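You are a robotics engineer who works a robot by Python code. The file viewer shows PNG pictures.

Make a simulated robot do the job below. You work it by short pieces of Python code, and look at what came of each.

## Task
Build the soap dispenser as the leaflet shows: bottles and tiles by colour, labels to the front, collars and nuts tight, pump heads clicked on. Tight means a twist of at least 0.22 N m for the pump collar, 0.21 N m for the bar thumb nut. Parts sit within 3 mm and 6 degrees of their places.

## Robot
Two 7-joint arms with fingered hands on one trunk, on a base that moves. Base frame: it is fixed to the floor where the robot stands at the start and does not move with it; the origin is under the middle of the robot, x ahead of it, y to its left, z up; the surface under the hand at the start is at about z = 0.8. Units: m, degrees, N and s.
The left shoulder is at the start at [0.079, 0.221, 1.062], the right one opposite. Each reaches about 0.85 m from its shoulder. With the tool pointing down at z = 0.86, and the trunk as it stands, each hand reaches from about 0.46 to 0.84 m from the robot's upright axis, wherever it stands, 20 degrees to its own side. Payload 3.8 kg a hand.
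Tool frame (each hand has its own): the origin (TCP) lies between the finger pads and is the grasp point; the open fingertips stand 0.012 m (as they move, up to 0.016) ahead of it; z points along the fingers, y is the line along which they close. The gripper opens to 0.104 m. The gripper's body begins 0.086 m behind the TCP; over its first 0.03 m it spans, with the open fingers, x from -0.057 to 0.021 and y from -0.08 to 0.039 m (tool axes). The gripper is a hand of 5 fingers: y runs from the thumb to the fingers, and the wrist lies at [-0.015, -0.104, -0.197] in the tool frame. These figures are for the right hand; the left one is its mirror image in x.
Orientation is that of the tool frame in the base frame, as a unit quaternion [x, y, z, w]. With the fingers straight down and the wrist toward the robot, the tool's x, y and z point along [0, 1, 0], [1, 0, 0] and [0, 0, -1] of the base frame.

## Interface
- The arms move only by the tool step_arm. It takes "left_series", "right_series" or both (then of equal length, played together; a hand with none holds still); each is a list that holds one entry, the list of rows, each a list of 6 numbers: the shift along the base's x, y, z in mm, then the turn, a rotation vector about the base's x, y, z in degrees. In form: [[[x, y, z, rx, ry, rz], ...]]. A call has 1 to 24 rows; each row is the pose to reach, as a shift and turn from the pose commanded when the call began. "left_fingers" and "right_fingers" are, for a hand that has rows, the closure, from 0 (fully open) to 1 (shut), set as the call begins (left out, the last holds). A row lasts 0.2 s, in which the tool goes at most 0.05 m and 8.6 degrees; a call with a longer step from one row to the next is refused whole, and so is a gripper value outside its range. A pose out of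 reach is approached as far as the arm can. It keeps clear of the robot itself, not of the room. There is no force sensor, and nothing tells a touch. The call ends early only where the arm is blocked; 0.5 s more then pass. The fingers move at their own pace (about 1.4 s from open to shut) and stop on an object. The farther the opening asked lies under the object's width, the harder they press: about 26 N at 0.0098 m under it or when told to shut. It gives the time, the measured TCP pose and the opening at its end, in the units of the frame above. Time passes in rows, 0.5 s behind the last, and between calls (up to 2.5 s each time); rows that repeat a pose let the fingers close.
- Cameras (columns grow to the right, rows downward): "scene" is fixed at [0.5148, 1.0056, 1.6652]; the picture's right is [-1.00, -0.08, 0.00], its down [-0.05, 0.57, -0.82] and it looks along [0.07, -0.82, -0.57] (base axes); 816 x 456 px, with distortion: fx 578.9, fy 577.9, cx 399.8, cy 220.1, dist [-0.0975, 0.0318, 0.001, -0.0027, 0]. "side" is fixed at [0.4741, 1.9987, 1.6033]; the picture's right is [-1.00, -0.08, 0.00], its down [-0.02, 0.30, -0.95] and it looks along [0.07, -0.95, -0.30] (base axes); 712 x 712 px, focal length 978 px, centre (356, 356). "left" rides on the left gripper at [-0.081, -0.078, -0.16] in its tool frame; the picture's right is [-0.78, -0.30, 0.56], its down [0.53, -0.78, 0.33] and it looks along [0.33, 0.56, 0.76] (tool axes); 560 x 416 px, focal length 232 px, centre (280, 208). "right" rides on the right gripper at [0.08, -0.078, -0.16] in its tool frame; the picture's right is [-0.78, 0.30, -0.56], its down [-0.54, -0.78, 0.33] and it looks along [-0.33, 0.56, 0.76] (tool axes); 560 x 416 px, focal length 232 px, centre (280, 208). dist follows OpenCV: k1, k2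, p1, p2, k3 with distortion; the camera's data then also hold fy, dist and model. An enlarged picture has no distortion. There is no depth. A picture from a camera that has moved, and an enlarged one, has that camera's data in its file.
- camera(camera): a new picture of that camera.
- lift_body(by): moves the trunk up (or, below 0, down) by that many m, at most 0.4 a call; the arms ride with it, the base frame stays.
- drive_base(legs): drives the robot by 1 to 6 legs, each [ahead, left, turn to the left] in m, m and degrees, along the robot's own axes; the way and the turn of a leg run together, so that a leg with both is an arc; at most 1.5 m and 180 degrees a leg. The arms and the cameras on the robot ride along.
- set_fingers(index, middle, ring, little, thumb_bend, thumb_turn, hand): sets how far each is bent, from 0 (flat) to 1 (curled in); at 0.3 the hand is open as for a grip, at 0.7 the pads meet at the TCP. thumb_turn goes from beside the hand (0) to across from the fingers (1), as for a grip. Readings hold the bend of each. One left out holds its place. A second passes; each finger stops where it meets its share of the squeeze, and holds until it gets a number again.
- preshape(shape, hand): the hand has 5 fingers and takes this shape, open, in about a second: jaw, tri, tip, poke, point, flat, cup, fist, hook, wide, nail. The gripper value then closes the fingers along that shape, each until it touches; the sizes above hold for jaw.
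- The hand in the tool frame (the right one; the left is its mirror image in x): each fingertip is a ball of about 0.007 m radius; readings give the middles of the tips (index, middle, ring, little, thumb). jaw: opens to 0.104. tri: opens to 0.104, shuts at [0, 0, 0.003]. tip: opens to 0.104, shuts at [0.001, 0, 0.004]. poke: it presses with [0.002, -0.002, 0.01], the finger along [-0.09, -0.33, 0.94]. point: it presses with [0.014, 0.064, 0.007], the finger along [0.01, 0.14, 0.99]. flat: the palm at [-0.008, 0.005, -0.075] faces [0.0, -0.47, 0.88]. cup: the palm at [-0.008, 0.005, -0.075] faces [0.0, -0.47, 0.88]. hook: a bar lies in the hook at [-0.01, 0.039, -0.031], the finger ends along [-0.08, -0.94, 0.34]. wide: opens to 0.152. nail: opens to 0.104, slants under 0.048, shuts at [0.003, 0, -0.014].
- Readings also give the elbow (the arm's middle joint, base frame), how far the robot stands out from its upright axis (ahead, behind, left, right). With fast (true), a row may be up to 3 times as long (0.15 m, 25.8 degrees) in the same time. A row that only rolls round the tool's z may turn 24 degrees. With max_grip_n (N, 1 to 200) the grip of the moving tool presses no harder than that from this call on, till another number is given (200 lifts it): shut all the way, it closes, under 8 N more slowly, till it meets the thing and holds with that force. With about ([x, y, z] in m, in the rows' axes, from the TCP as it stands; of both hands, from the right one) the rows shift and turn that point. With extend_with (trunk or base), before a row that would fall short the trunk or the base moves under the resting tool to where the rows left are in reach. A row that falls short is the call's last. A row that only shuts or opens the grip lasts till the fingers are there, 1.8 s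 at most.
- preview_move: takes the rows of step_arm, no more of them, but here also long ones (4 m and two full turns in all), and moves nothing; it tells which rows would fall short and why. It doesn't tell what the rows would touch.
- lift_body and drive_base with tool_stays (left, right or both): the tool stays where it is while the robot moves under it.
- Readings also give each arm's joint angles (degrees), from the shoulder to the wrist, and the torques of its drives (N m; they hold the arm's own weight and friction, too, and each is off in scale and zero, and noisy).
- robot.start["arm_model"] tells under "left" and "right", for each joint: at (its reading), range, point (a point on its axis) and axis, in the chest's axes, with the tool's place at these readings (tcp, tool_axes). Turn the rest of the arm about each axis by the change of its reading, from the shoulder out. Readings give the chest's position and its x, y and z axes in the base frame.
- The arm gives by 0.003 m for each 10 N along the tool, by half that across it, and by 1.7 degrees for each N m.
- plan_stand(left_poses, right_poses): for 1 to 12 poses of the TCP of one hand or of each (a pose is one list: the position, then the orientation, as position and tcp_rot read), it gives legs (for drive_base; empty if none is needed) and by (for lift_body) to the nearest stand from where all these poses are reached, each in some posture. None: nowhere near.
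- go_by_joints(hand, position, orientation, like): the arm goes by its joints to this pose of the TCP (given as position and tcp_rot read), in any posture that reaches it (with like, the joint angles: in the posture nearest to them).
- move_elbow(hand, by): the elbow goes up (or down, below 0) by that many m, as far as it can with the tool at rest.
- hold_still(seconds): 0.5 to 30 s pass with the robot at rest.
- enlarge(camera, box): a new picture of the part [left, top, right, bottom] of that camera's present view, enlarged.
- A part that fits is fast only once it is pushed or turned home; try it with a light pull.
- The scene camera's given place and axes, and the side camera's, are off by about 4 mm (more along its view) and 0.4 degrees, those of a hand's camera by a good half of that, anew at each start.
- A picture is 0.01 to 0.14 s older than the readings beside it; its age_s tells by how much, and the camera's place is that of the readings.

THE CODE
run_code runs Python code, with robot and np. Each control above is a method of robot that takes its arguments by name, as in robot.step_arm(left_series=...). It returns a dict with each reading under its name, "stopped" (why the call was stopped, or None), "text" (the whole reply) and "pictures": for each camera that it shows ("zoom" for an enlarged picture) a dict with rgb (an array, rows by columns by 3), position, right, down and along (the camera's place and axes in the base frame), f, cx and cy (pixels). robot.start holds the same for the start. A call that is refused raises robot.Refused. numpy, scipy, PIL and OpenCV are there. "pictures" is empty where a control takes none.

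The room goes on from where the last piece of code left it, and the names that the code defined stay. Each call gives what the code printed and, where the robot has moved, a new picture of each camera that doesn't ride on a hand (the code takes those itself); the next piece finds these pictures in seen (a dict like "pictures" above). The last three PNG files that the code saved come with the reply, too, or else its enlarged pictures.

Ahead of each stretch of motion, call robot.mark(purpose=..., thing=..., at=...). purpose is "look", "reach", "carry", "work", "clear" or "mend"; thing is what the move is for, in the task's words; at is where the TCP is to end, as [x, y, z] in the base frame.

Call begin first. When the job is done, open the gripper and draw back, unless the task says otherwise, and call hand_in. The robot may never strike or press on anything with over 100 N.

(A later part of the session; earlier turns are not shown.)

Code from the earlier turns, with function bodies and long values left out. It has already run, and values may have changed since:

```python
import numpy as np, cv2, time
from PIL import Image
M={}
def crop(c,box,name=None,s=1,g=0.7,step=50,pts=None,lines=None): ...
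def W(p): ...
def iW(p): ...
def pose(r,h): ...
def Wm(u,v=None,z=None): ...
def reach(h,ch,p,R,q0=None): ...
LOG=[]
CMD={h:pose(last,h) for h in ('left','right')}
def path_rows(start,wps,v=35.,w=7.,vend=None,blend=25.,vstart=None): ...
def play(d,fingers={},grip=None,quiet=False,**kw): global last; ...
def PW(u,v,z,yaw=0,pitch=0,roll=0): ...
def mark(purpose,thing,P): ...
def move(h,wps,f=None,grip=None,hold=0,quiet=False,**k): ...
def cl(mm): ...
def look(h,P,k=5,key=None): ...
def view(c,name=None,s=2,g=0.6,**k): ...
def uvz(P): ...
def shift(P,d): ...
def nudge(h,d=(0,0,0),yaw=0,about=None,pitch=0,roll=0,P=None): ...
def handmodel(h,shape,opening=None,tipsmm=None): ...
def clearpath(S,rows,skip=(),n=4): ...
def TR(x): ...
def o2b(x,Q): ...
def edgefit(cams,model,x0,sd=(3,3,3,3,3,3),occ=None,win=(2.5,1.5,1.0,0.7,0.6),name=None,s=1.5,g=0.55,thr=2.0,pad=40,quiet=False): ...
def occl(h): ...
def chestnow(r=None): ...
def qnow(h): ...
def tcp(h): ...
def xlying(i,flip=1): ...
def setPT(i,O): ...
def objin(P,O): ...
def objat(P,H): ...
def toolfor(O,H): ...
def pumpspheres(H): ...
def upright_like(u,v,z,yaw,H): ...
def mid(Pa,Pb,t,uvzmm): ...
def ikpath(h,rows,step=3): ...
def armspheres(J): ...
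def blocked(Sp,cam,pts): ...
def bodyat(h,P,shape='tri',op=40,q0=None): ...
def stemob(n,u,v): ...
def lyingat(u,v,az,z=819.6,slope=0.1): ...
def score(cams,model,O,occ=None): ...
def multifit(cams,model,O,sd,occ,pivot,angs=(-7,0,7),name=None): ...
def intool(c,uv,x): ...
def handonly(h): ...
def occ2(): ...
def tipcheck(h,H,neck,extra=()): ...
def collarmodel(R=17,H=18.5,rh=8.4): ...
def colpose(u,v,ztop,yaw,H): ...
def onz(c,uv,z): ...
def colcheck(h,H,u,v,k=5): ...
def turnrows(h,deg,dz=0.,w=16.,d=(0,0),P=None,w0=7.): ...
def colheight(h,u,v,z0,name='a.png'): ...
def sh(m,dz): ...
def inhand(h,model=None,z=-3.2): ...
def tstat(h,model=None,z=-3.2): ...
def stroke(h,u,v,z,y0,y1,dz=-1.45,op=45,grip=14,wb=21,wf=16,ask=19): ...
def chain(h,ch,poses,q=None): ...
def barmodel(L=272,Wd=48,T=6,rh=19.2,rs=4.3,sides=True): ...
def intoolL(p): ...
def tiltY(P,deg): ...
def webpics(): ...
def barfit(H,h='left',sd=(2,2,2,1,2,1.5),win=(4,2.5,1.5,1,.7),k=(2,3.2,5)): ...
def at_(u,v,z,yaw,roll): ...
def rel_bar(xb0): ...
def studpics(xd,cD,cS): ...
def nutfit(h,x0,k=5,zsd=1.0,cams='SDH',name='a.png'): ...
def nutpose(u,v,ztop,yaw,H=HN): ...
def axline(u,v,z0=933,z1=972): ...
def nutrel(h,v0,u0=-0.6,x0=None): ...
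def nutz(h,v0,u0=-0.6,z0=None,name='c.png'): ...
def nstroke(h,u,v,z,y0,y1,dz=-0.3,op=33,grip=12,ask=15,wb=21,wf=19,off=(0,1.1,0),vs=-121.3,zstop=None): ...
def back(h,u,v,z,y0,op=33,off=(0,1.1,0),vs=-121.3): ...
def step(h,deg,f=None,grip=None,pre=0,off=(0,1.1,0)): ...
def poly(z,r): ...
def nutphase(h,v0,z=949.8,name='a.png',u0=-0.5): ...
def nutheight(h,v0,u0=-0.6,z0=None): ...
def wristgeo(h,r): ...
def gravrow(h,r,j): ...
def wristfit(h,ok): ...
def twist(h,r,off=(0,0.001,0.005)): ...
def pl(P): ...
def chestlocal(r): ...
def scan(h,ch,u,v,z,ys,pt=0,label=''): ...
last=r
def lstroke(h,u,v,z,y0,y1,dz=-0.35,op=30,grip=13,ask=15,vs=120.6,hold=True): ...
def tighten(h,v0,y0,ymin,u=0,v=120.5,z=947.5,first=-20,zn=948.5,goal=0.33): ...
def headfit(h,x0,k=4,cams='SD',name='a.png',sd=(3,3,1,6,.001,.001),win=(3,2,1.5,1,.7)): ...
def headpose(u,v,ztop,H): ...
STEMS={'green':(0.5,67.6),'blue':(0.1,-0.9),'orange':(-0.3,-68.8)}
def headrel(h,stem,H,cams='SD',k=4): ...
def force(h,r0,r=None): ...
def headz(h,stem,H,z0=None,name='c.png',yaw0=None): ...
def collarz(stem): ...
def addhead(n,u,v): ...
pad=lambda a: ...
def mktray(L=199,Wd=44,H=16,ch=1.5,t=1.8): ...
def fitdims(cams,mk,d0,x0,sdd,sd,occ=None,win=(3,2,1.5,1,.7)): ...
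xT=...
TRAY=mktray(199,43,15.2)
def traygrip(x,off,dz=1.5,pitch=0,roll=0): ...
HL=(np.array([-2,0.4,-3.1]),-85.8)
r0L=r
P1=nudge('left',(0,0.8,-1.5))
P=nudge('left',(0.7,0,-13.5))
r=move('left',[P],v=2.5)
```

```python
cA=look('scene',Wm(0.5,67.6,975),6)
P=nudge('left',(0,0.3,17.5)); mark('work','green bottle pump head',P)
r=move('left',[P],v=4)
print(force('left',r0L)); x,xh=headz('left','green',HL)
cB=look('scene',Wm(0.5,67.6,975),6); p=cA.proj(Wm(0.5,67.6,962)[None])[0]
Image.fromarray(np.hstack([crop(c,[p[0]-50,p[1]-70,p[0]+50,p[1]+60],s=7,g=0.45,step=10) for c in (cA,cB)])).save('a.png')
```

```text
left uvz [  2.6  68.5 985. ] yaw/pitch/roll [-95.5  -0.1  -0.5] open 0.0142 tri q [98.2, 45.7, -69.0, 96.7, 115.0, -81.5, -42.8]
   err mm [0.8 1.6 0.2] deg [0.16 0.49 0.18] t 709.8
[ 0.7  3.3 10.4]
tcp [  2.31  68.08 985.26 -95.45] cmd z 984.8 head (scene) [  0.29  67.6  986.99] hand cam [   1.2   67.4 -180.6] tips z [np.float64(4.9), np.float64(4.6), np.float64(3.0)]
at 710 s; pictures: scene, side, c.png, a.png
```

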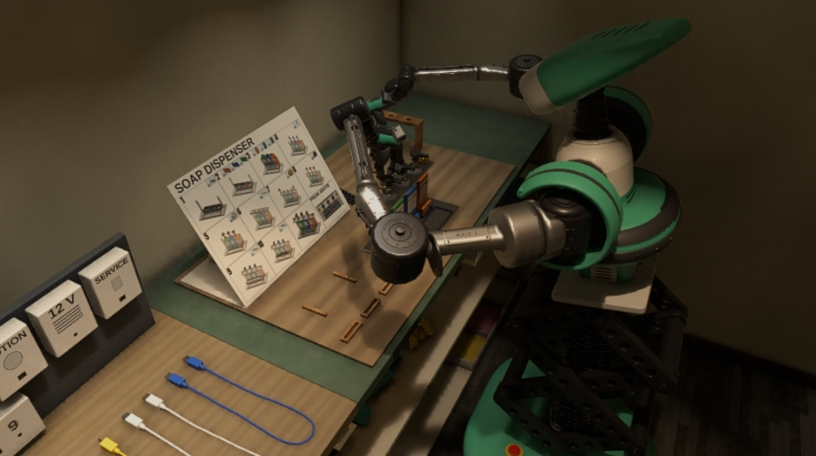

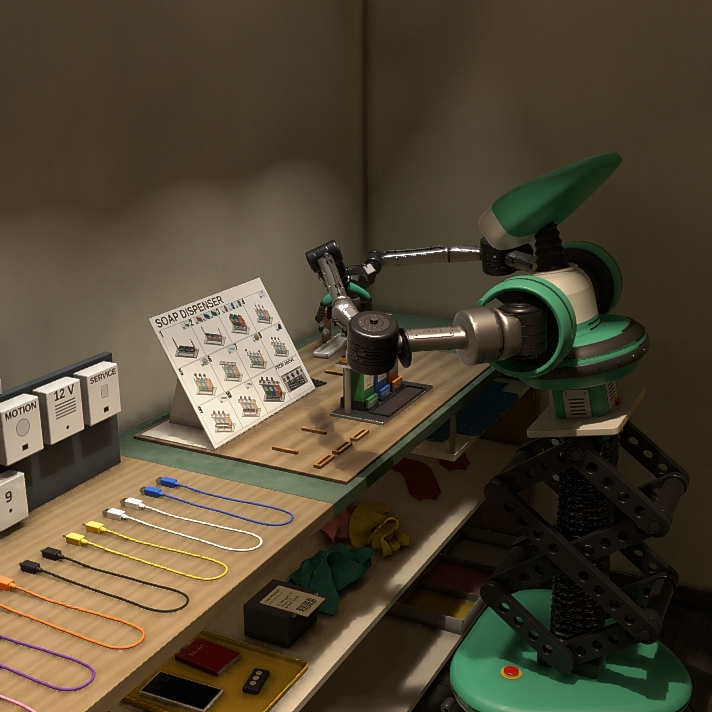

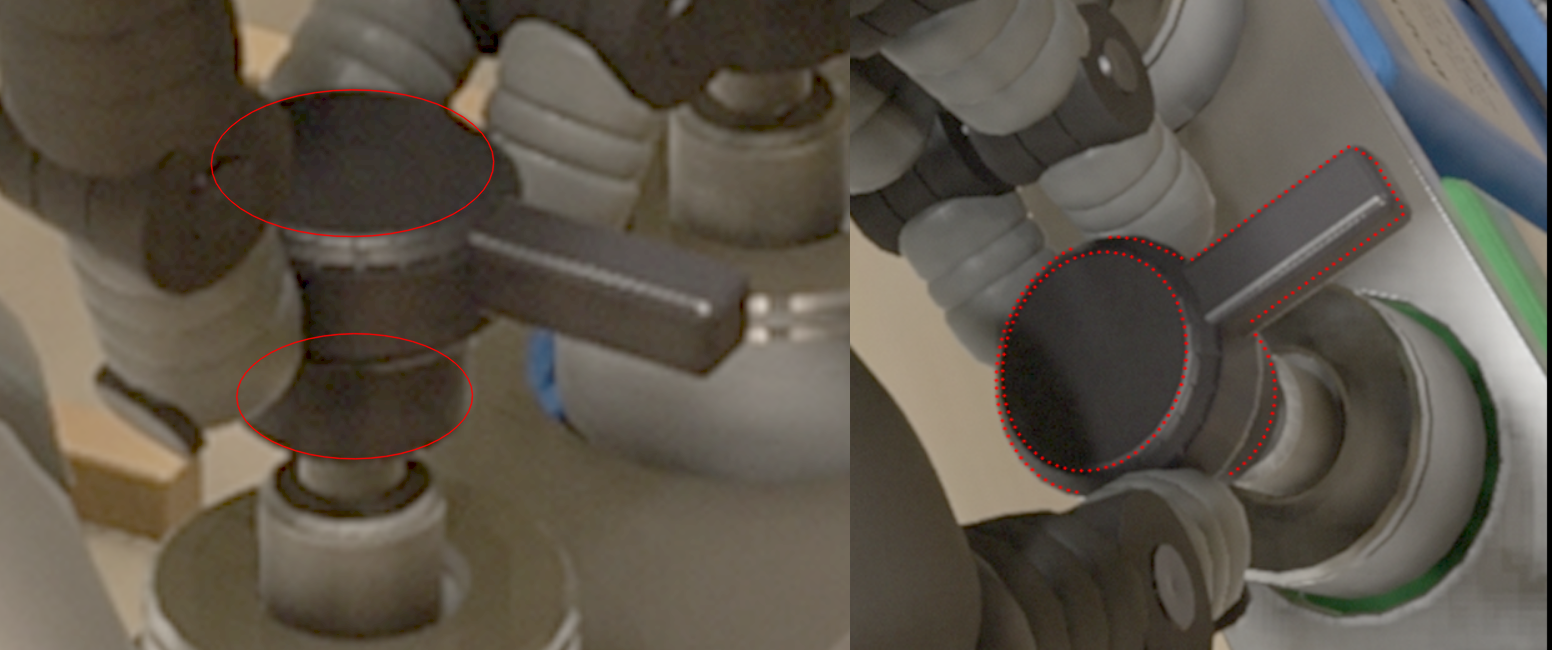

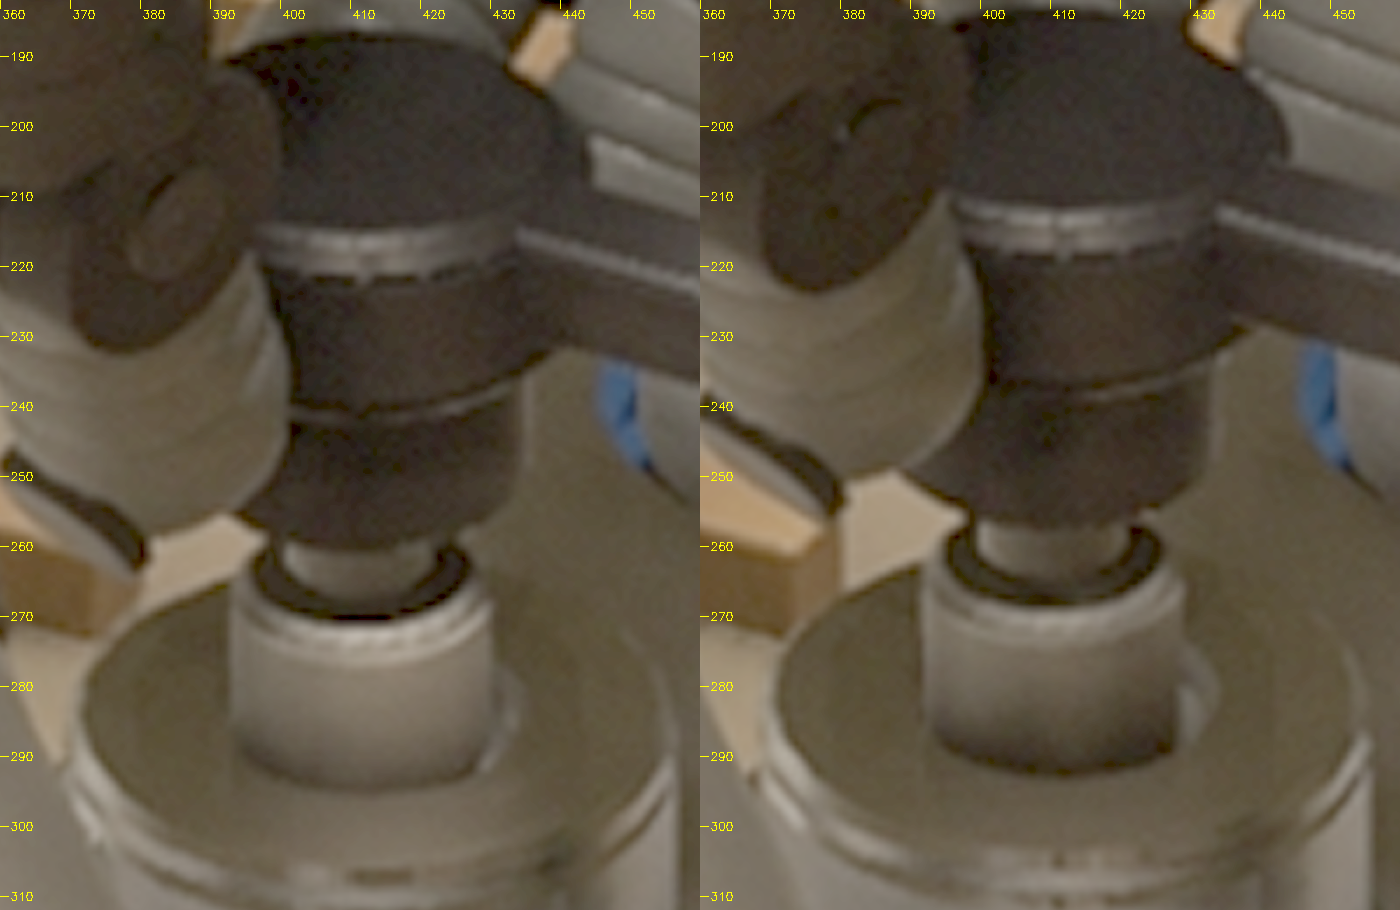

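```python
addhead('green',*STEMS['green'])
cR=look('right',Wm(275,-320,820),1.4); oc=occl('right'); cD=look('side',Wm(274,-325,820),7)
xr=edgefit([cR],TRAY,xT,(4,4,.3,3,.001,.001),oc,name='a.png',pad=30,win=(4,3,2,1,.7))
view(cR,'b.png',s=2,g=0.6)
print(xT, uvz(tcp('right')))
```

```text
fit [ 276.72 -326.38  822.54    6.72   -0.     -0.  ] sd [0.13 0.11 0.22 0.08 0.   0.  ] n [109]
[ 275.8454 -327.4966  822.7975    6.7584   -0.       -0.    ] [ 251.6  -285.1   867.99    6.71    0.08    0.17]
at 710 s; pictures: a.png, b.png
```

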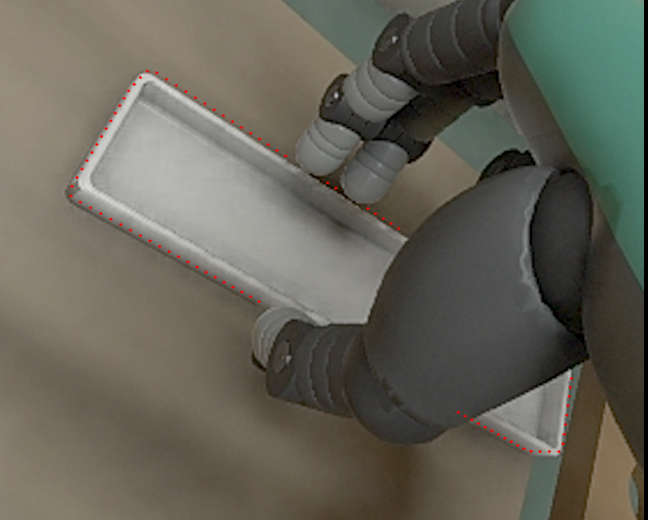

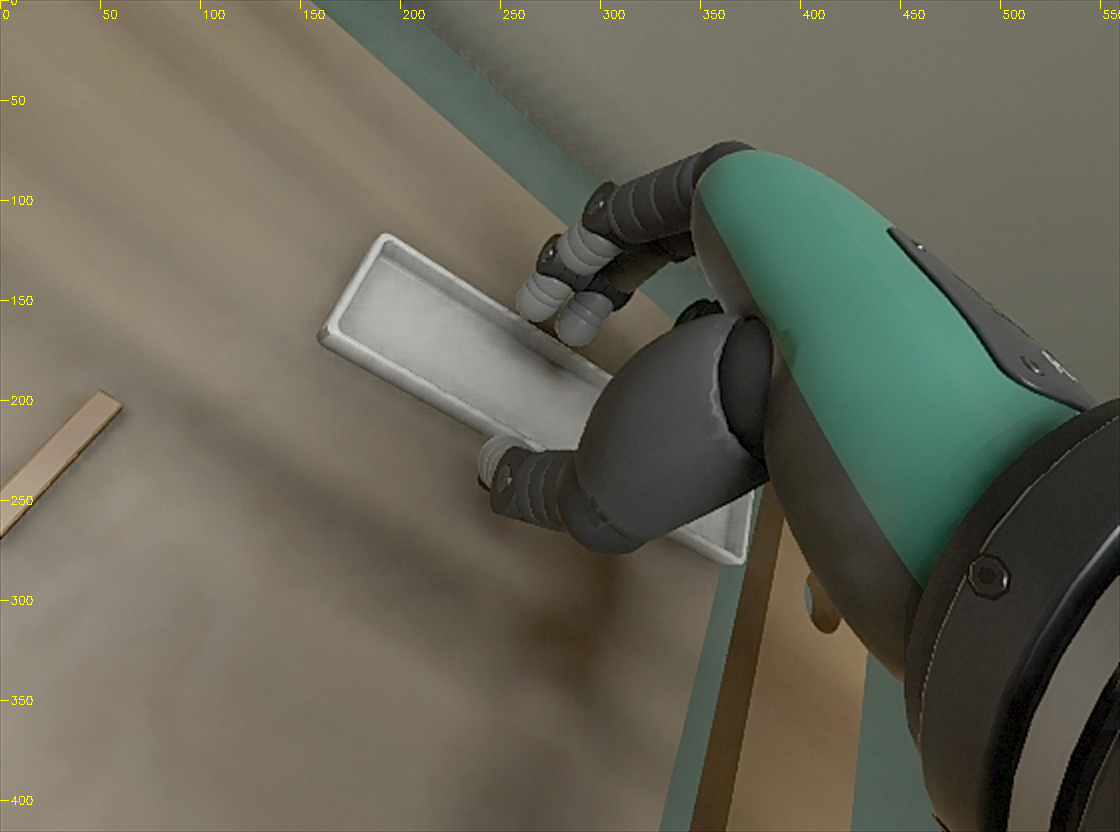

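```python
def segd(a,b,c,d):
    t=np.linspace(0,1,25)[:,None]; A=a+t*(b-a); e=d-c; s=np.clip((A-c)@e/(e@e),0,1)[:,None]; return np.linalg.norm(A-c-s*e,axis=1).min()
def blocks(h,P,pts,q0=None):
    q,e,m,J=reach(h,chestnow(),P[0],P[1],qnow(h) if q0 is None else q0); out=[]
    segs=[(J[1],J[3],.075),(J[3],J[5],.06),(J[5],P[0],.05)]
    for c in (M['S0'],M['D0']):
        out.append([round(min(segd(a,b,c.pos,Wm(*p))-r for a,b,r in segs)*1000) for p in pts])
    return round(m),round(e*1000),np.round(iW(J[3])*1000),out
print(np.round(iW(M['S0'].pos)*1000),np.round(iW(M['D0'].pos)*1000))
pts=[(-70,100,820),(-70,0,820),(-70,-100,820),(250,-55,815)]
for c in [(20,330,1010,-40),(20,330,950,-10),(-60,330,1000,-30),(-100,380,930,0),(-150,380,950,0),(-50,400,900,0),(0,380,900,0),(-20,380,900,-30),(-150,330,1020,-30),(-200,420,950,10)]:
    print(c,blocks('left',PW(*c),pts))
```

```text
[-539. 1055. 1669.] [-958. 1950. 1600.]
(20, 330, 1010, -40) (40, 0, array([-349.,  486., 1093.]), [[-52, -13, 25, -51], [47, 9, -26, -8]])
(20, 330, 950, -10) (28, 0, array([-378.,  492., 1090.]), [[-53, -19, 20, -33], [59, 20, -16, -46]])
(-60, 330, 1000, -30) (22, 0, array([-443.,  493., 1103.]), [[-24, -53, -16, 0], [95, 66, 32, 20]])
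(-100, 380, 930, 0) (9, 0, array([-524.,  473., 1121.]), [[-31, -45, -6, 70], [37, 56, 39, 47]])
(-150, 380, 950, 0) (2, 0, array([-577.,  448., 1107.]), [[-45, -50, -29, 105], [2, 21, 38, 81]])
(-50, 400, 900, 0) (19, 0, array([-475.,  488., 1115.]), [[-48, -7, 31, 46], [69, 39, 11, 11]])
(0, 380, 900, 0) (26, 0, array([-418.,  495., 1096.]), [[-45, -1, 39, 11], [60, 27, -3, -24]])
(-20, 380, 900, -30) (33, 0, array([-429.,  494., 1100.]), [[-25, 16, 53, 26], [53, 22, -5, -24]])
(-150, 330, 1020, -30) (10, 0, array([-531.,  472., 1100.]), [[-21, -17, -54, 73], [55, 48, 59, 96]])
(-200, 420, 950, 10) (0, 0, array([-626.,  409., 1072.]), [[-1, -11, -6, 142], [-32, -15, 1, 109]])
at 710 s; pictures: none, as the robot has not moved
```

```python
for r_ in LOG[-14:-9]: print(np.round(uvz(pose(r_,'left'))[:4]),np.round(iW(np.array(r_['left_elbow']))*1000),r_['left_joint angles'])
for c in [(-14,296,870,0),(-14,330,870,-20),(-20,450,900,-30),(-50,520,920,-20),(-100,560,900,0),(0,500,900,0),(-200,600,900,20),(-60,460,870,-45),(-30,380,870,-45),(-30,330,870,-45),(-30,330,880,-70)]:
    print(c,blocks('left',PW(*c),pts))
```

```text
[-15. 296. 826.   6.] [-382.  494. 1073.] [79.2, 89.0, -77.8, 129.5, 51.8, -58.2, 57.8]
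[-16. 296. 826.   6.] [-382.  494. 1073.] [79.2, 88.9, -77.8, 129.5, 51.8, -58.2, 57.8]
[-15. 297. 827.   6.] [-382.  494. 1073.] [79.2, 88.9, -77.8, 129.5, 51.7, -58.2, 57.8]
[-15. 297. 827.   6.] [-382.  494. 1073.] [79.2, 88.9, -77.8, 129.5, 51.7, -58.2, 57.8]
[-15. 297. 827.   6.] [-382.  494. 1073.] [79.2, 88.9, -77.8, 129.5, 51.7, -58.2, 57.8]
(-14, 296, 870, 0) (15, 0, array([-392.,  493., 1085.]), [[-51, -21, 22, 46], [58, 22, -10, 29]])
(-14, 330, 870, -20) (23, 0, array([-415.,  495., 1094.]), [[-38, 7, 47, 33], [49, 18, -11, 7]])
(-20, 450, 900, -30) (44, 0, array([-432.,  494., 1100.]), [[1, 39, 73, 64], [40, 13, -12, -45]])
(-50, 520, 920, -20) (42, 0, array([-463.,  491., 1108.]), [[12, 47, 78, 81], [42, 16, -8, -46]])
(-100, 560, 900, 0) (31, 0, array([-518.,  476., 1120.]), [[30, 61, 90, 114], [28, 6, -15, -2]])
(0, 500, 900, 0) (44, 0, array([-433.,  494., 1102.]), [[1, 39, 72, 64], [41, 14, -11, -35]])
(-200, 600, 900, 20) (13, 0, array([-596.,  431., 1128.]), [[55, 83, 108, 162], [-17, -10, -28, 76]])
(-60, 460, 870, -45) (40, 0, array([-446.,  493., 1104.]), [[25, 59, 90, 105], [21, -2, -23, -42]])
(-30, 380, 870, -45) (37, 0, array([-420.,  495., 1096.]), [[-3, 37, 72, 59], [34, 7, -18, -27]])
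(-30, 330, 870, -45) (30, 0, array([-412.,  495., 1093.]), [[-22, 21, 59, 35], [42, 12, -15, -2]])
(-30, 330, 880, -70) (41, 0, array([-376.,  491., 1080.]), [[-11, 32, 70, 30], [34, 3, -24, -29]])
at 710 s; pictures: none, as the robot has not moved
```

```python
P0=nudge('left',(-0.5,-0.5,-5.0)); PLr=PW(-40,430,910,-60)
Rl=path_rows(P0,[shift(P0,(0,0,36)),PW(-10,180,1020,-88),PW(-30,340,970,-70),PLr])
print(clearpath(handmodel('left','tri',37),Rl,('head','nutL'),4),blocks('left',PLr,pts)); ikpath('left',Rl,2)
xt=(xr+xT)/2; xt[:2]=xr[:2]*0.7+xT[:2]*0.3
PT=traygrip(xt,42,dz=4.5); print(uvz(PT))
Rr=path_rows(CMD['right'],[shift(PT,(0,0,15)),PT],v=10)
print(clearpath(handmodel('right','tri',16),Rr,('head','nut'),3),len(Rr),len(Rl))
```

```text
[(7.8, 'h_green', (0, -24, 5), 0), (17.1, 'h_greenn', (-9, 24, 5), 0), (21.4, 'p_greenc', (0, -24, 5), 0), (23.4, 'h_blue', (8, 29, -1), 0)] (40, 0, array([-407.,  494., 1094.]), [[3, 41, 75, 63], [39, 10, -15, -38]])
ik margin/elbow z 32/1087 30/1092 28/1091 30/1087 32/1087 35/1091 39/1094 40/1095 [ 80.  94. -65.  93. 124. -75. -65.]
[ 251.07 -287.42  827.17    6.74   -0.      0.  ]
[(7.1, 'board', (0, -13, 5), 5), (10.8, 'rack', (-47, 16, -79), 5), (37.8, 'rack2', (-47, 22, -73), 4)] 6 14
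at 710 s; pictures: none, as the robot has not moved
```

```python
mark('clear','green bottle pump head',PLr)
play({'left':[P0]},quiet=True); print(force('left',r0L))
mark('reach','drip tray',PT)
r=play({'left':[P0]*3+Rl,'right':[CMD['right']]*9+Rr},{'left':cl(37),'right':cl(16)}); r0=r
def trayfit(x0,sd=(3,3,.3,3,.001,.001),cams='SD',k=1.4,name='a.png',win=(3,2,1.5,1,.7)):
    oc=occl('right'); C=[look({'S':'scene','D':'side'}[c],Wm(*x0[:3]),5) for c in cams]; cR=look('right',Wm(*x0[:3]),k)
    x=edgefit(C+[cR],TRAY,x0,sd,oc,name=name,pad=30,win=win); Pt=tcp('right'); print('tcp',uvz(Pt),'tray in tool',np.round(objin(Pt,TR(x))[0],1)); return x,C+[cR]
x,C=trayfit(xr)
cR=look('right',tcp('right')[0],4); cS=look('scene',tcp('right')[0],10); cD=look('side',tcp('right')[0],12)
Image.fromarray(np.hstack([cv2.resize(view(c,None,s=1,g=0.55,step=0),(int(c.img.shape[1]*480/c.img.shape[0]),480)) for c in (cR,cS,cD)])).save('b.png')
```

```text
[-0.1  0.  -1. ]
left uvz [-39.  430.1 912.8] yaw/pitch/roll [-60.1  -0.   -0.2] open 0.0376 tri q [83.4, 93.5, -68.0, 92.3, 124.3, -75.7, -64.2]
right uvz [ 251.4 -287.9  827.1] yaw/pitch/roll [6.9 0.1 0.2] open 0.0165 tri q [104.6, 36.8, -106.4, 57.2, 89.0, -42.5, 18.1]
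   err mm [1.  0.1 2.8] deg [-0.1   0.21 -0.05] t 715.5
   err mm [ 0.3 -0.5 -0.1] deg [ 0.2  -0.12  0.14] t 715.5
fit [ 275.88 -325.81  822.88    6.78   -0.     -0.  ] sd [0.11 0.11 0.1  0.07 0.   0.  ] n [79, 91, 97]
tcp [ 250.69 -287.27  827.15    6.82    0.1     0.18] tray in tool [-41.3  20.4   4.2]
at 715 s; pictures: scene, side, a.png, b.png
```

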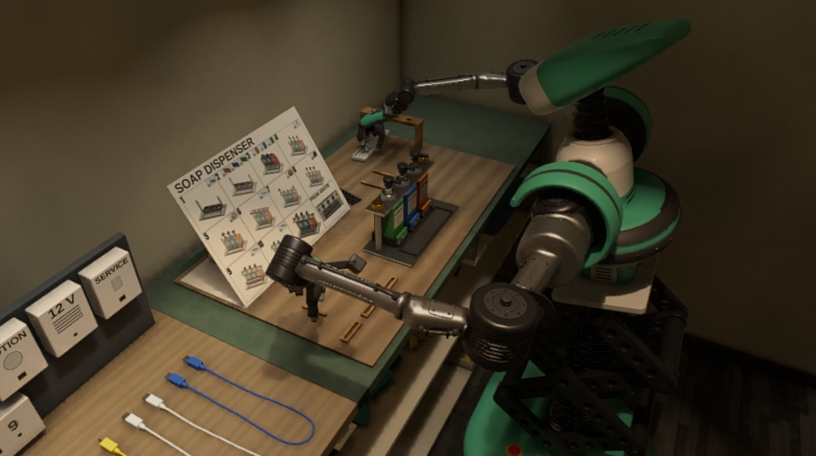

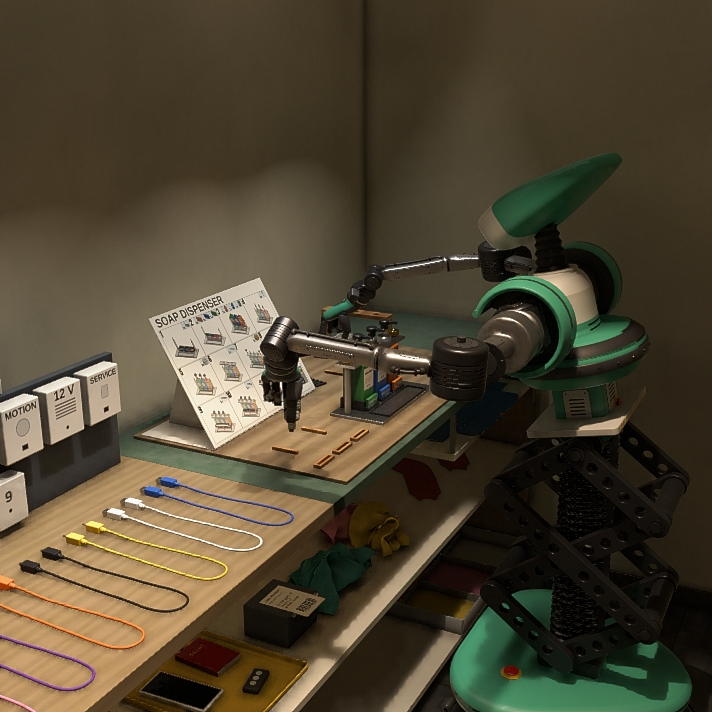

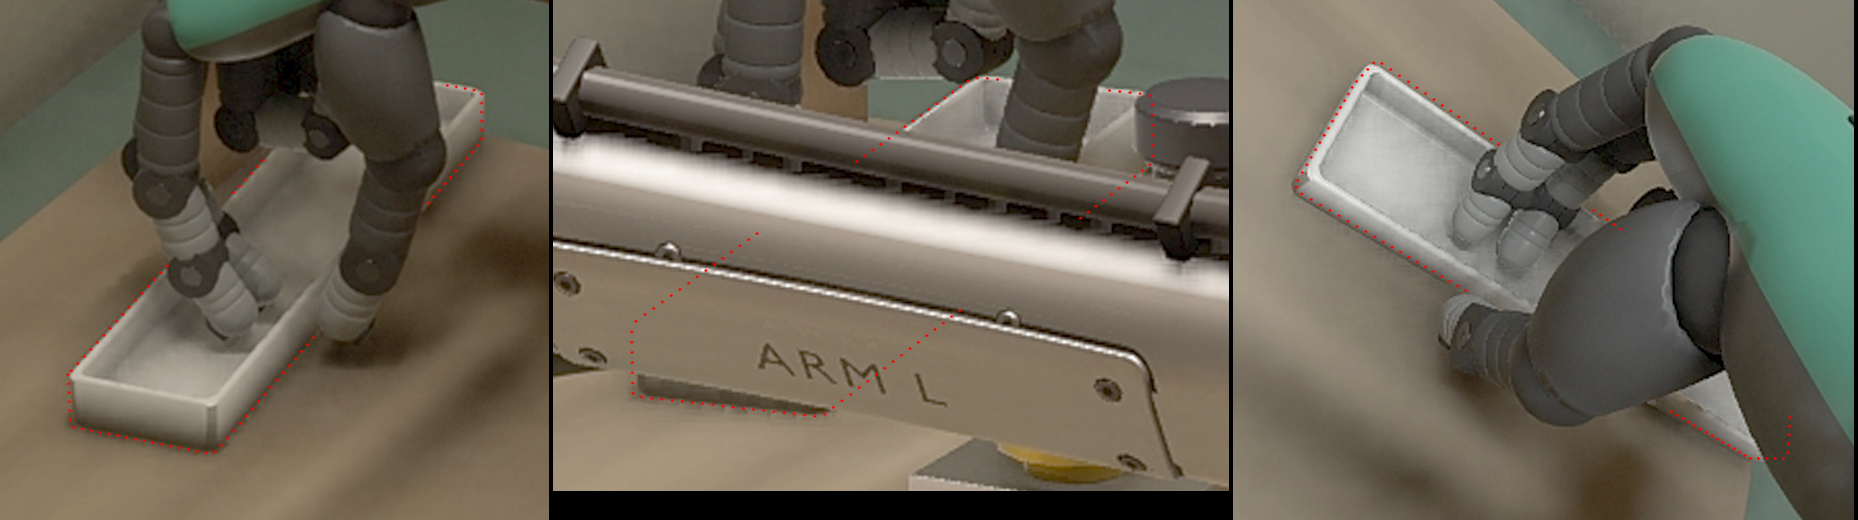

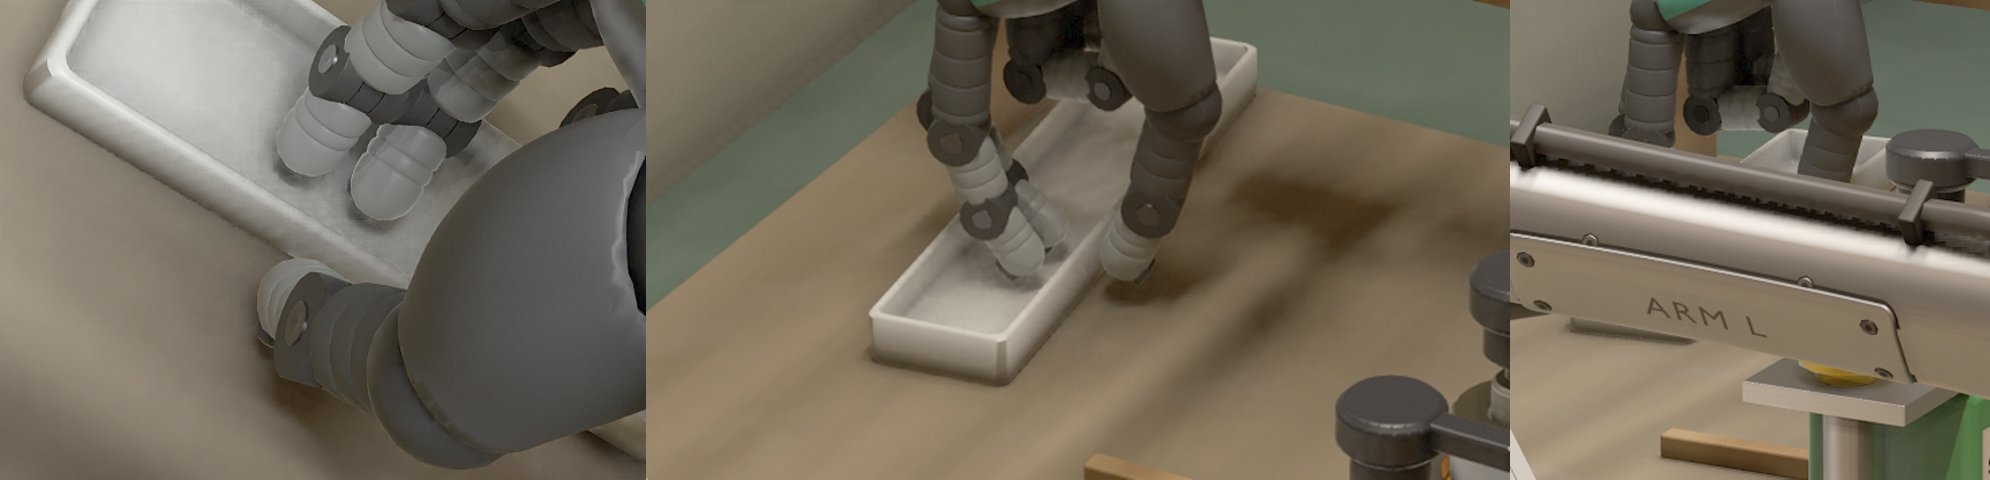

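```python
P=nudge('right',(0,0,-4.5)); mark('reach','drip tray',P)
r=move('right',[P],v=2.5); F_=force('right',r0); print(F_)
if F_[2]<-2.5: P=nudge('right',(0,0,-F_[2]/2.5)); print('eased')
r=play({'right':[P]*4},{'right':1.0},grip=18); print(force('right',r0)); print(np.round(np.array(last['right_fingertips'])*1000,1))
x,C=trayfit(x,sd=(3,3,1,3,3,1),cams='S')
cR=look('right',tcp('right')[0],4); cS=look('scene',tcp('right')[0],10)
Image.fromarray(np.hstack([cv2.resize(view(c,None,s=1,g=0.55,step=0),(int(c.img.shape[1]*600/c.img.shape[0]),600)) for c in (cR,cS)])).save('b.png')
```

```text
right uvz [ 250.6 -286.8  823.9] yaw/pitch/roll [6.9 0.2 0.3] open 0.0165 tri q [104.2, 36.8, -106.4, 57.1, 88.8, -42.0, 18.2]
   err mm [-0.5  0.6  1.2] deg [ 0.3  -0.17  0.14] t 716.6
[-0.6 -0.2 -1.4]
right uvz [ 250.1 -287.7  823.9] yaw/pitch/roll [6.6 0.1 0.2] open 0.0001 tri q [104.2, 36.8, -106.4, 57.0, 88.7, -42.0, 18.4]
   err mm [-1.  -0.3  1.2] deg [ 0.2  -0.12 -0.11] t 718.4
[-0.5  0.4 -1.9]
[[  9.7   4.5   3.3]
 [ -9.1   5.2   2.8]
 [-24.6  -8.5 -62.9]
 [-35.7  -6.8 -68.1]
 [  0.   -6.8   2.3]]
fit [ 276.38 -326.51  822.49    6.94   -2.2    -0.26] sd [0.15 0.11 0.19 0.08 0.53 0.11] n [102, 91]
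tcp [ 249.7  -287.88  824.71    6.6     0.18    0.14] tray in tool [-41.5  22.1   2.2]
at 718 s; pictures: scene, side, a.png, b.png
```

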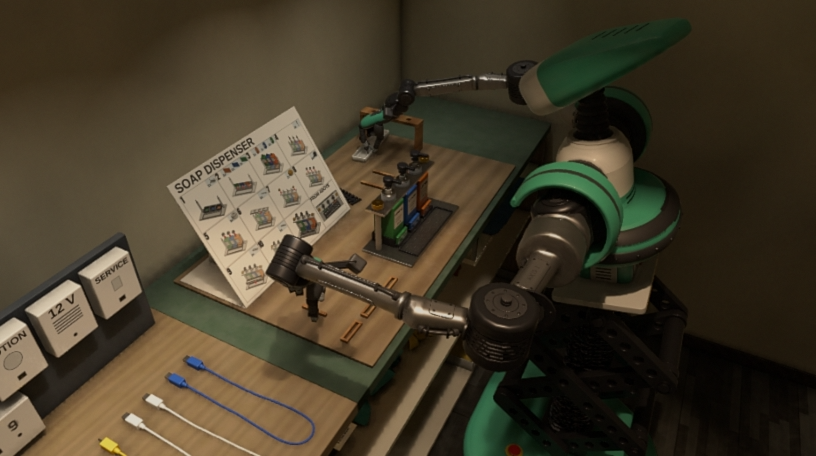

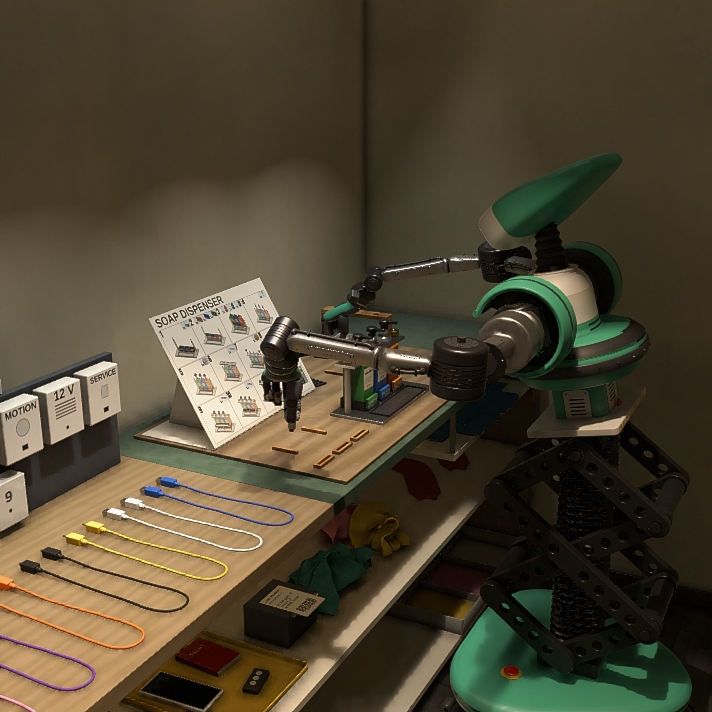

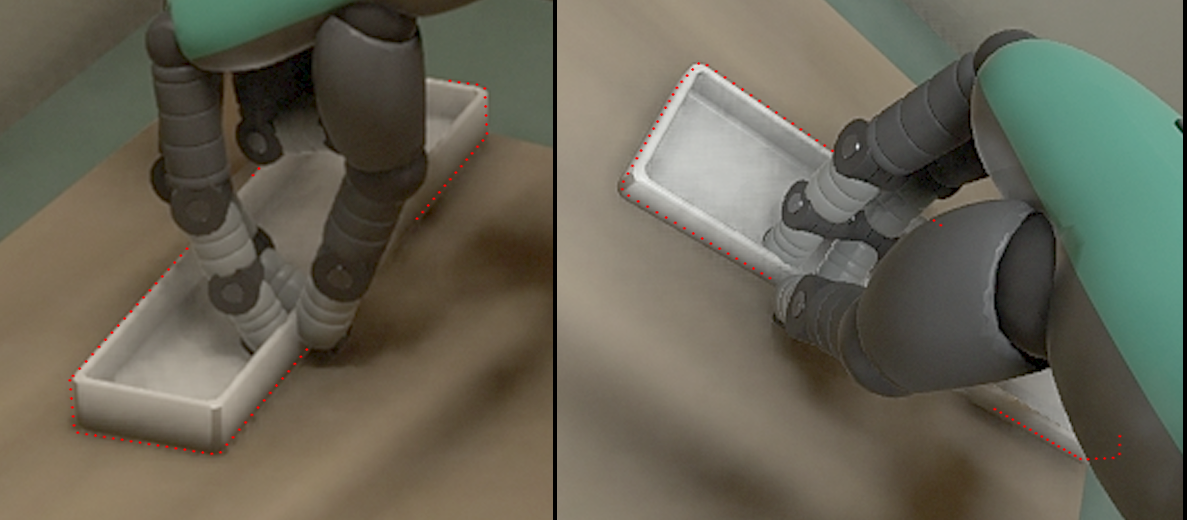

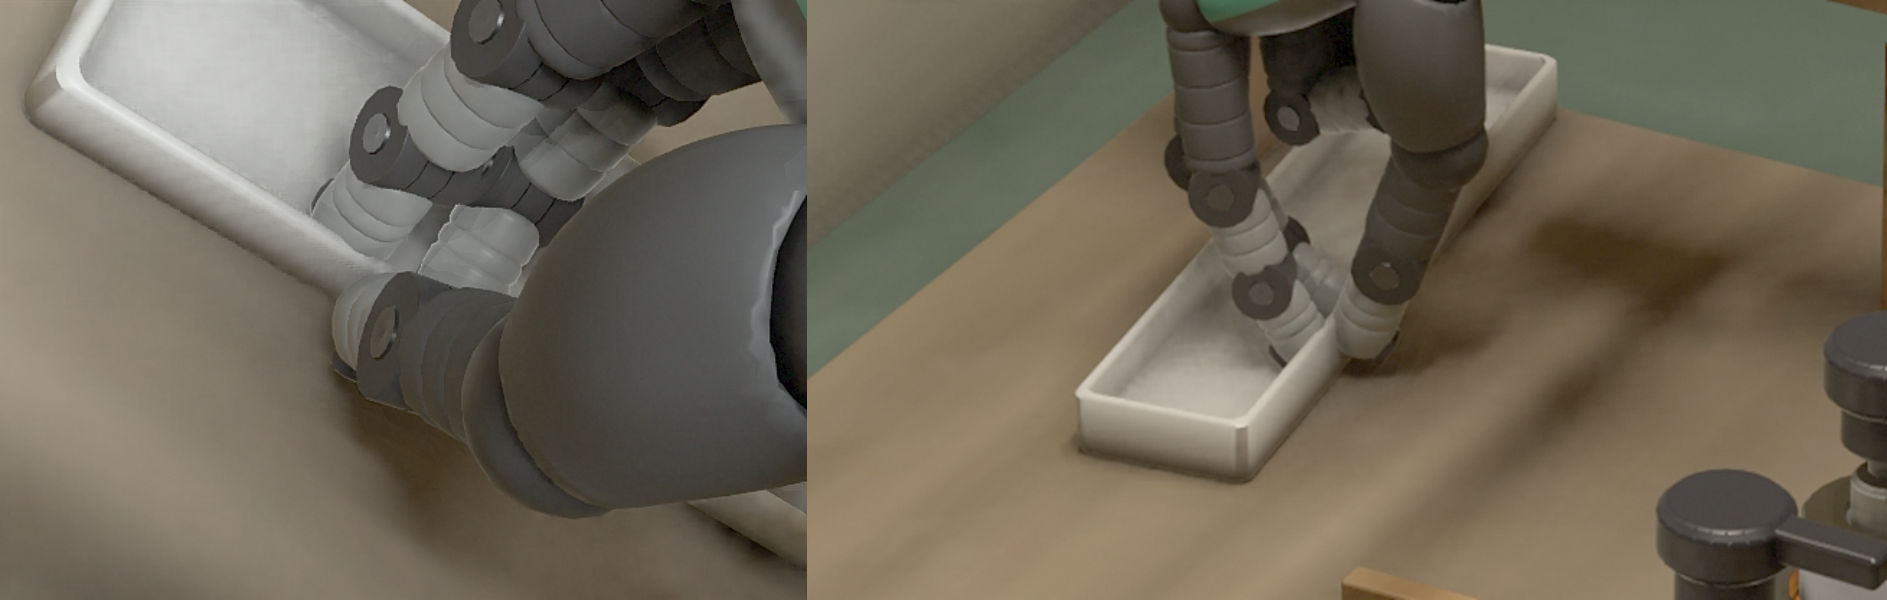

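```python
P=nudge('right',(-1,6,10)); P1=nudge('right',(0,0,5)); mark('carry','drip tray',P)
r=move('right',[P1,P],v=3,blend=2); print(force('right',r0)); print(np.round(np.array(last['right_fingertips'])*1000,1))
x0=x+np.array([-1,6,8,0,0,0]); x,C=trayfit(x0,sd=(3,3,5,3,8,5),cams='S',win=(6,4,3,2,1.5,1,.7))
cR=look('right',tcp('right')[0],4); cS=look('scene',tcp('right')[0],10)
Image.fromarray(np.hstack([cv2.resize(view(c,None,s=1,g=0.55,step=0),(int(c.img.shape[1]*600/c.img.shape[0]),600)) for c in (cR,cS)])).save('b.png')
```

```text
right uvz [ 251.  -280.7  831.7] yaw/pitch/roll [ 6.9 -0.   0.2] open 0.0001 tri q [105.1, 36.6, -106.1, 57.7, 88.3, -43.2, 19.1]
   err mm [ 0.9  0.7 -1. ] deg [0.16 0.04 0.14] t 720.0
[-0.1 -0.1  1.1]
[[  9.6   4.3   3.4]
 [-10.2   5.1   3. ]
 [-24.9  -5.  -64.8]
 [-36.9  -6.1 -70.8]
 [  0.   -6.8   2.3]]
fit [ 278.27 -319.94  828.6     9.78   -3.13    2.31] sd [0.13 0.11 0.17 0.07 0.36 0.1 ] n [96, 84]
tcp [ 250.84 -280.77  832.81    6.79   -0.01    0.1 ] tray in tool [-42.1  22.6   4.1]
at 720 s; pictures: scene, side, a.png, b.png
```

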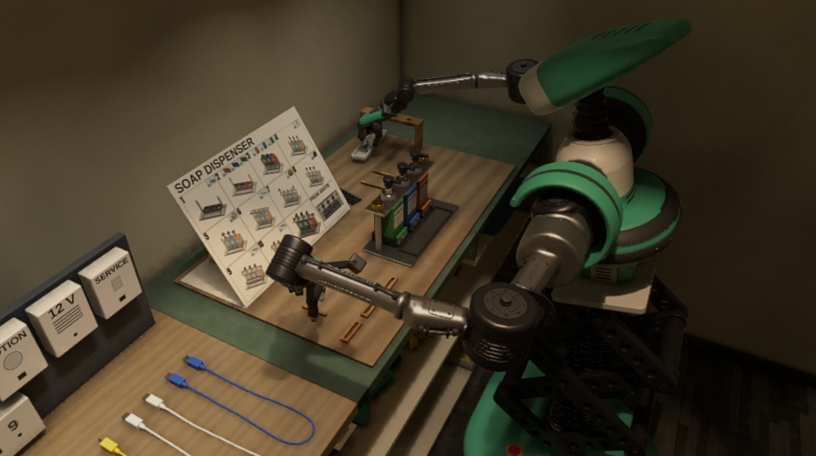

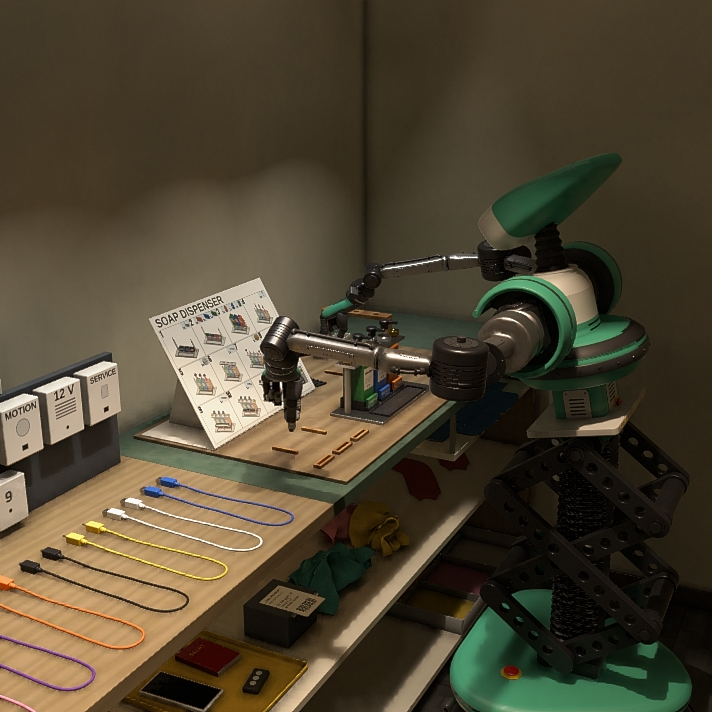

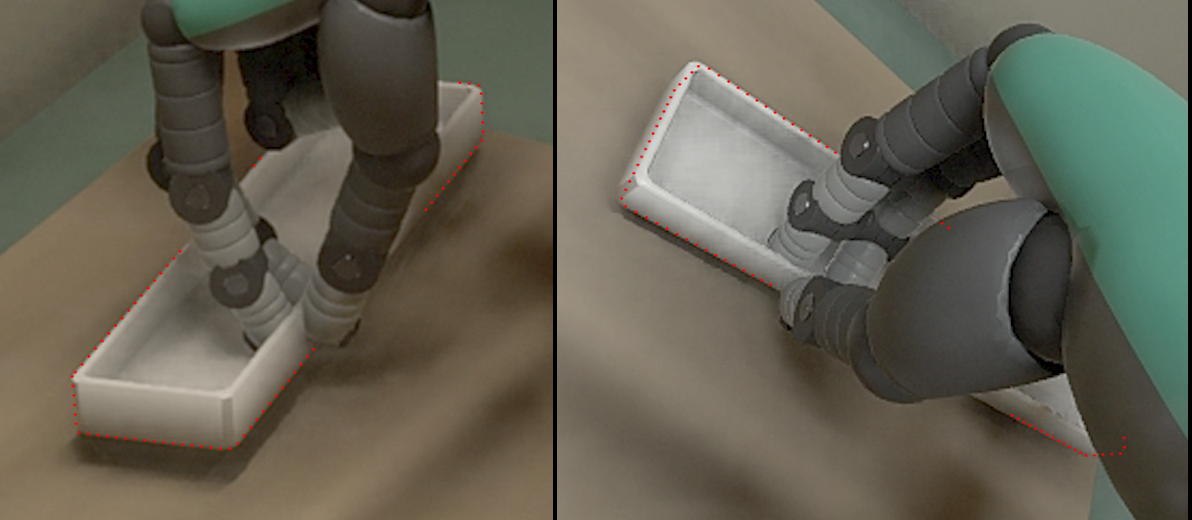

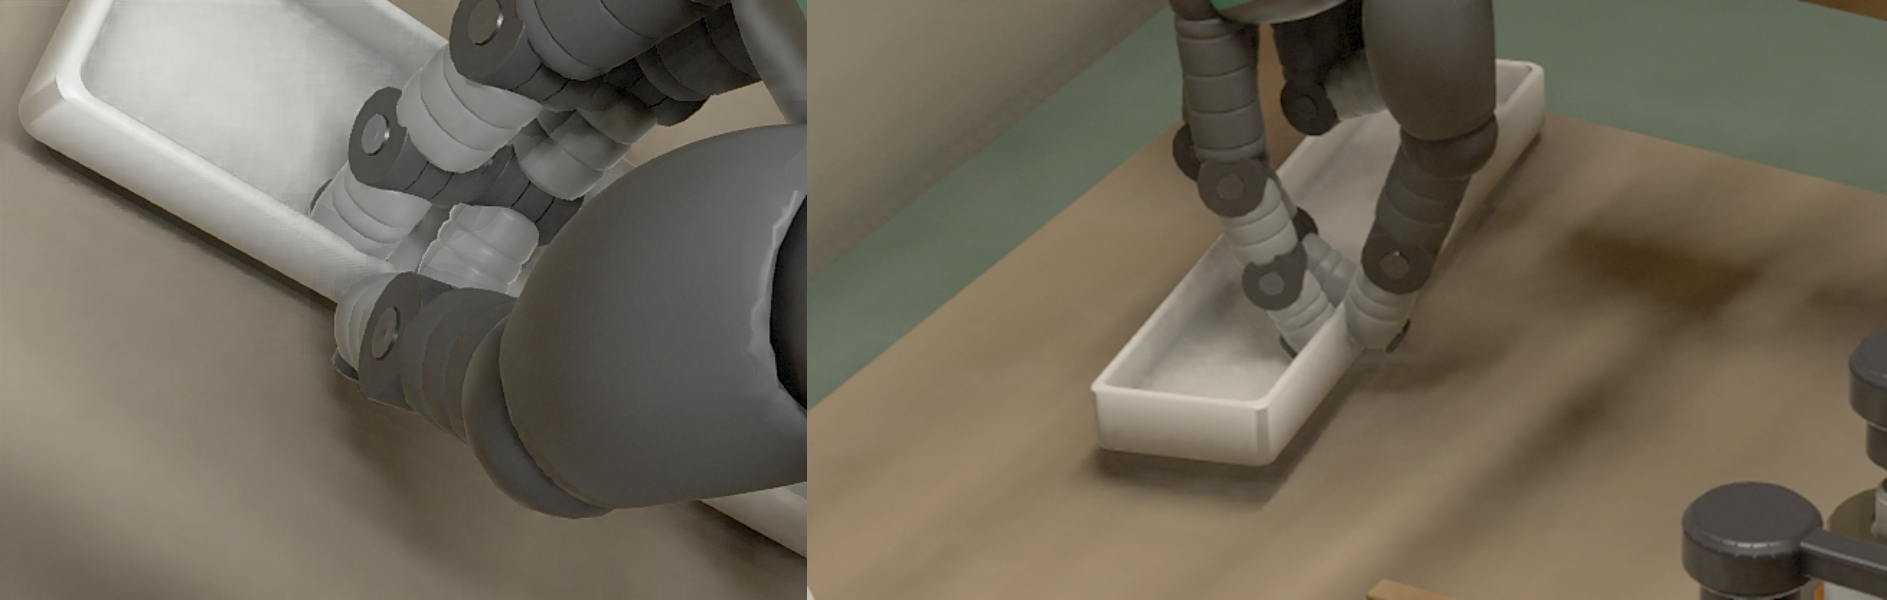

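```python
P=nudge('right',(-14,52,12)); mark('carry','drip tray',P)
rows=[CMD['right']]*2+path_rows(CMD['right'],[nudge('right',(-3,10,6)),P],v=9,blend=5)
r=play({'right':rows},{'right':1.0},grip=26); print(force('right',r0)); print(np.round(np.array(last['right_fingertips'])*1000,1))
x0=x+np.array([-14,52,10,0,-2,1]); x,C=trayfit(x0,sd=(3,3,5,3,8,5),cams='S',win=(7,5,4,3,2,1.5,1,.7))
cR=look('right',tcp('right')[0],4); cS=look('scene',tcp('right')[0],8)
Image.fromarray(np.hstack([cv2.resize(view(c,None,s=1,g=0.55,step=0),(int(c.img.shape[1]*600/c.img.shape[0]),600)) for c in (cR,cS)])).save('b.png')
print('corners z',np.round(iW(o2b(x,np.array([[21.5,99.5,-15.2],[-21.5,99.5,-15.2],[21.5,-99.5,-15.2],[-21.5,-99.5,-15.2]])))*1000,1))
```

```text
right uvz [ 234.6 -228.3  845.4] yaw/pitch/roll [6.9 0.1 0.1] open 0.0001 tri q [108.1, 35.2, -108.4, 65.8, 82.2, -44.8, 31.4]
   err mm [-1.5  1.1  0.7] deg [ 0.1  -0.06  0.14] t 723.0
[-1.  -0.5  1.8]
[[  9.4   5.6   3.6]
 [-11.4   5.1   2.9]
 [-24.8  -4.1 -66.4]
 [-36.9  -6.1 -70.8]
 [  0.   -6.8   2.3]]
fit [ 262.89 -268.55  840.22    7.57   -5.58    1.39] sd [0.14 0.12 0.19 0.07 0.39 0.1 ] n [115, 92]
tcp [ 235.58 -228.3   845.8     6.84    0.09    0.15] tray in tool [-43.2  22.3   5.5]
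corners z [[ 269.5 -166.9  825.4]
 [ 227.1 -172.6  829.6]
 [ 295.7 -364.1  820.6]
 [ 253.3 -369.8  824.8]]
at 723 s; pictures: scene, side, a.png, b.png
```

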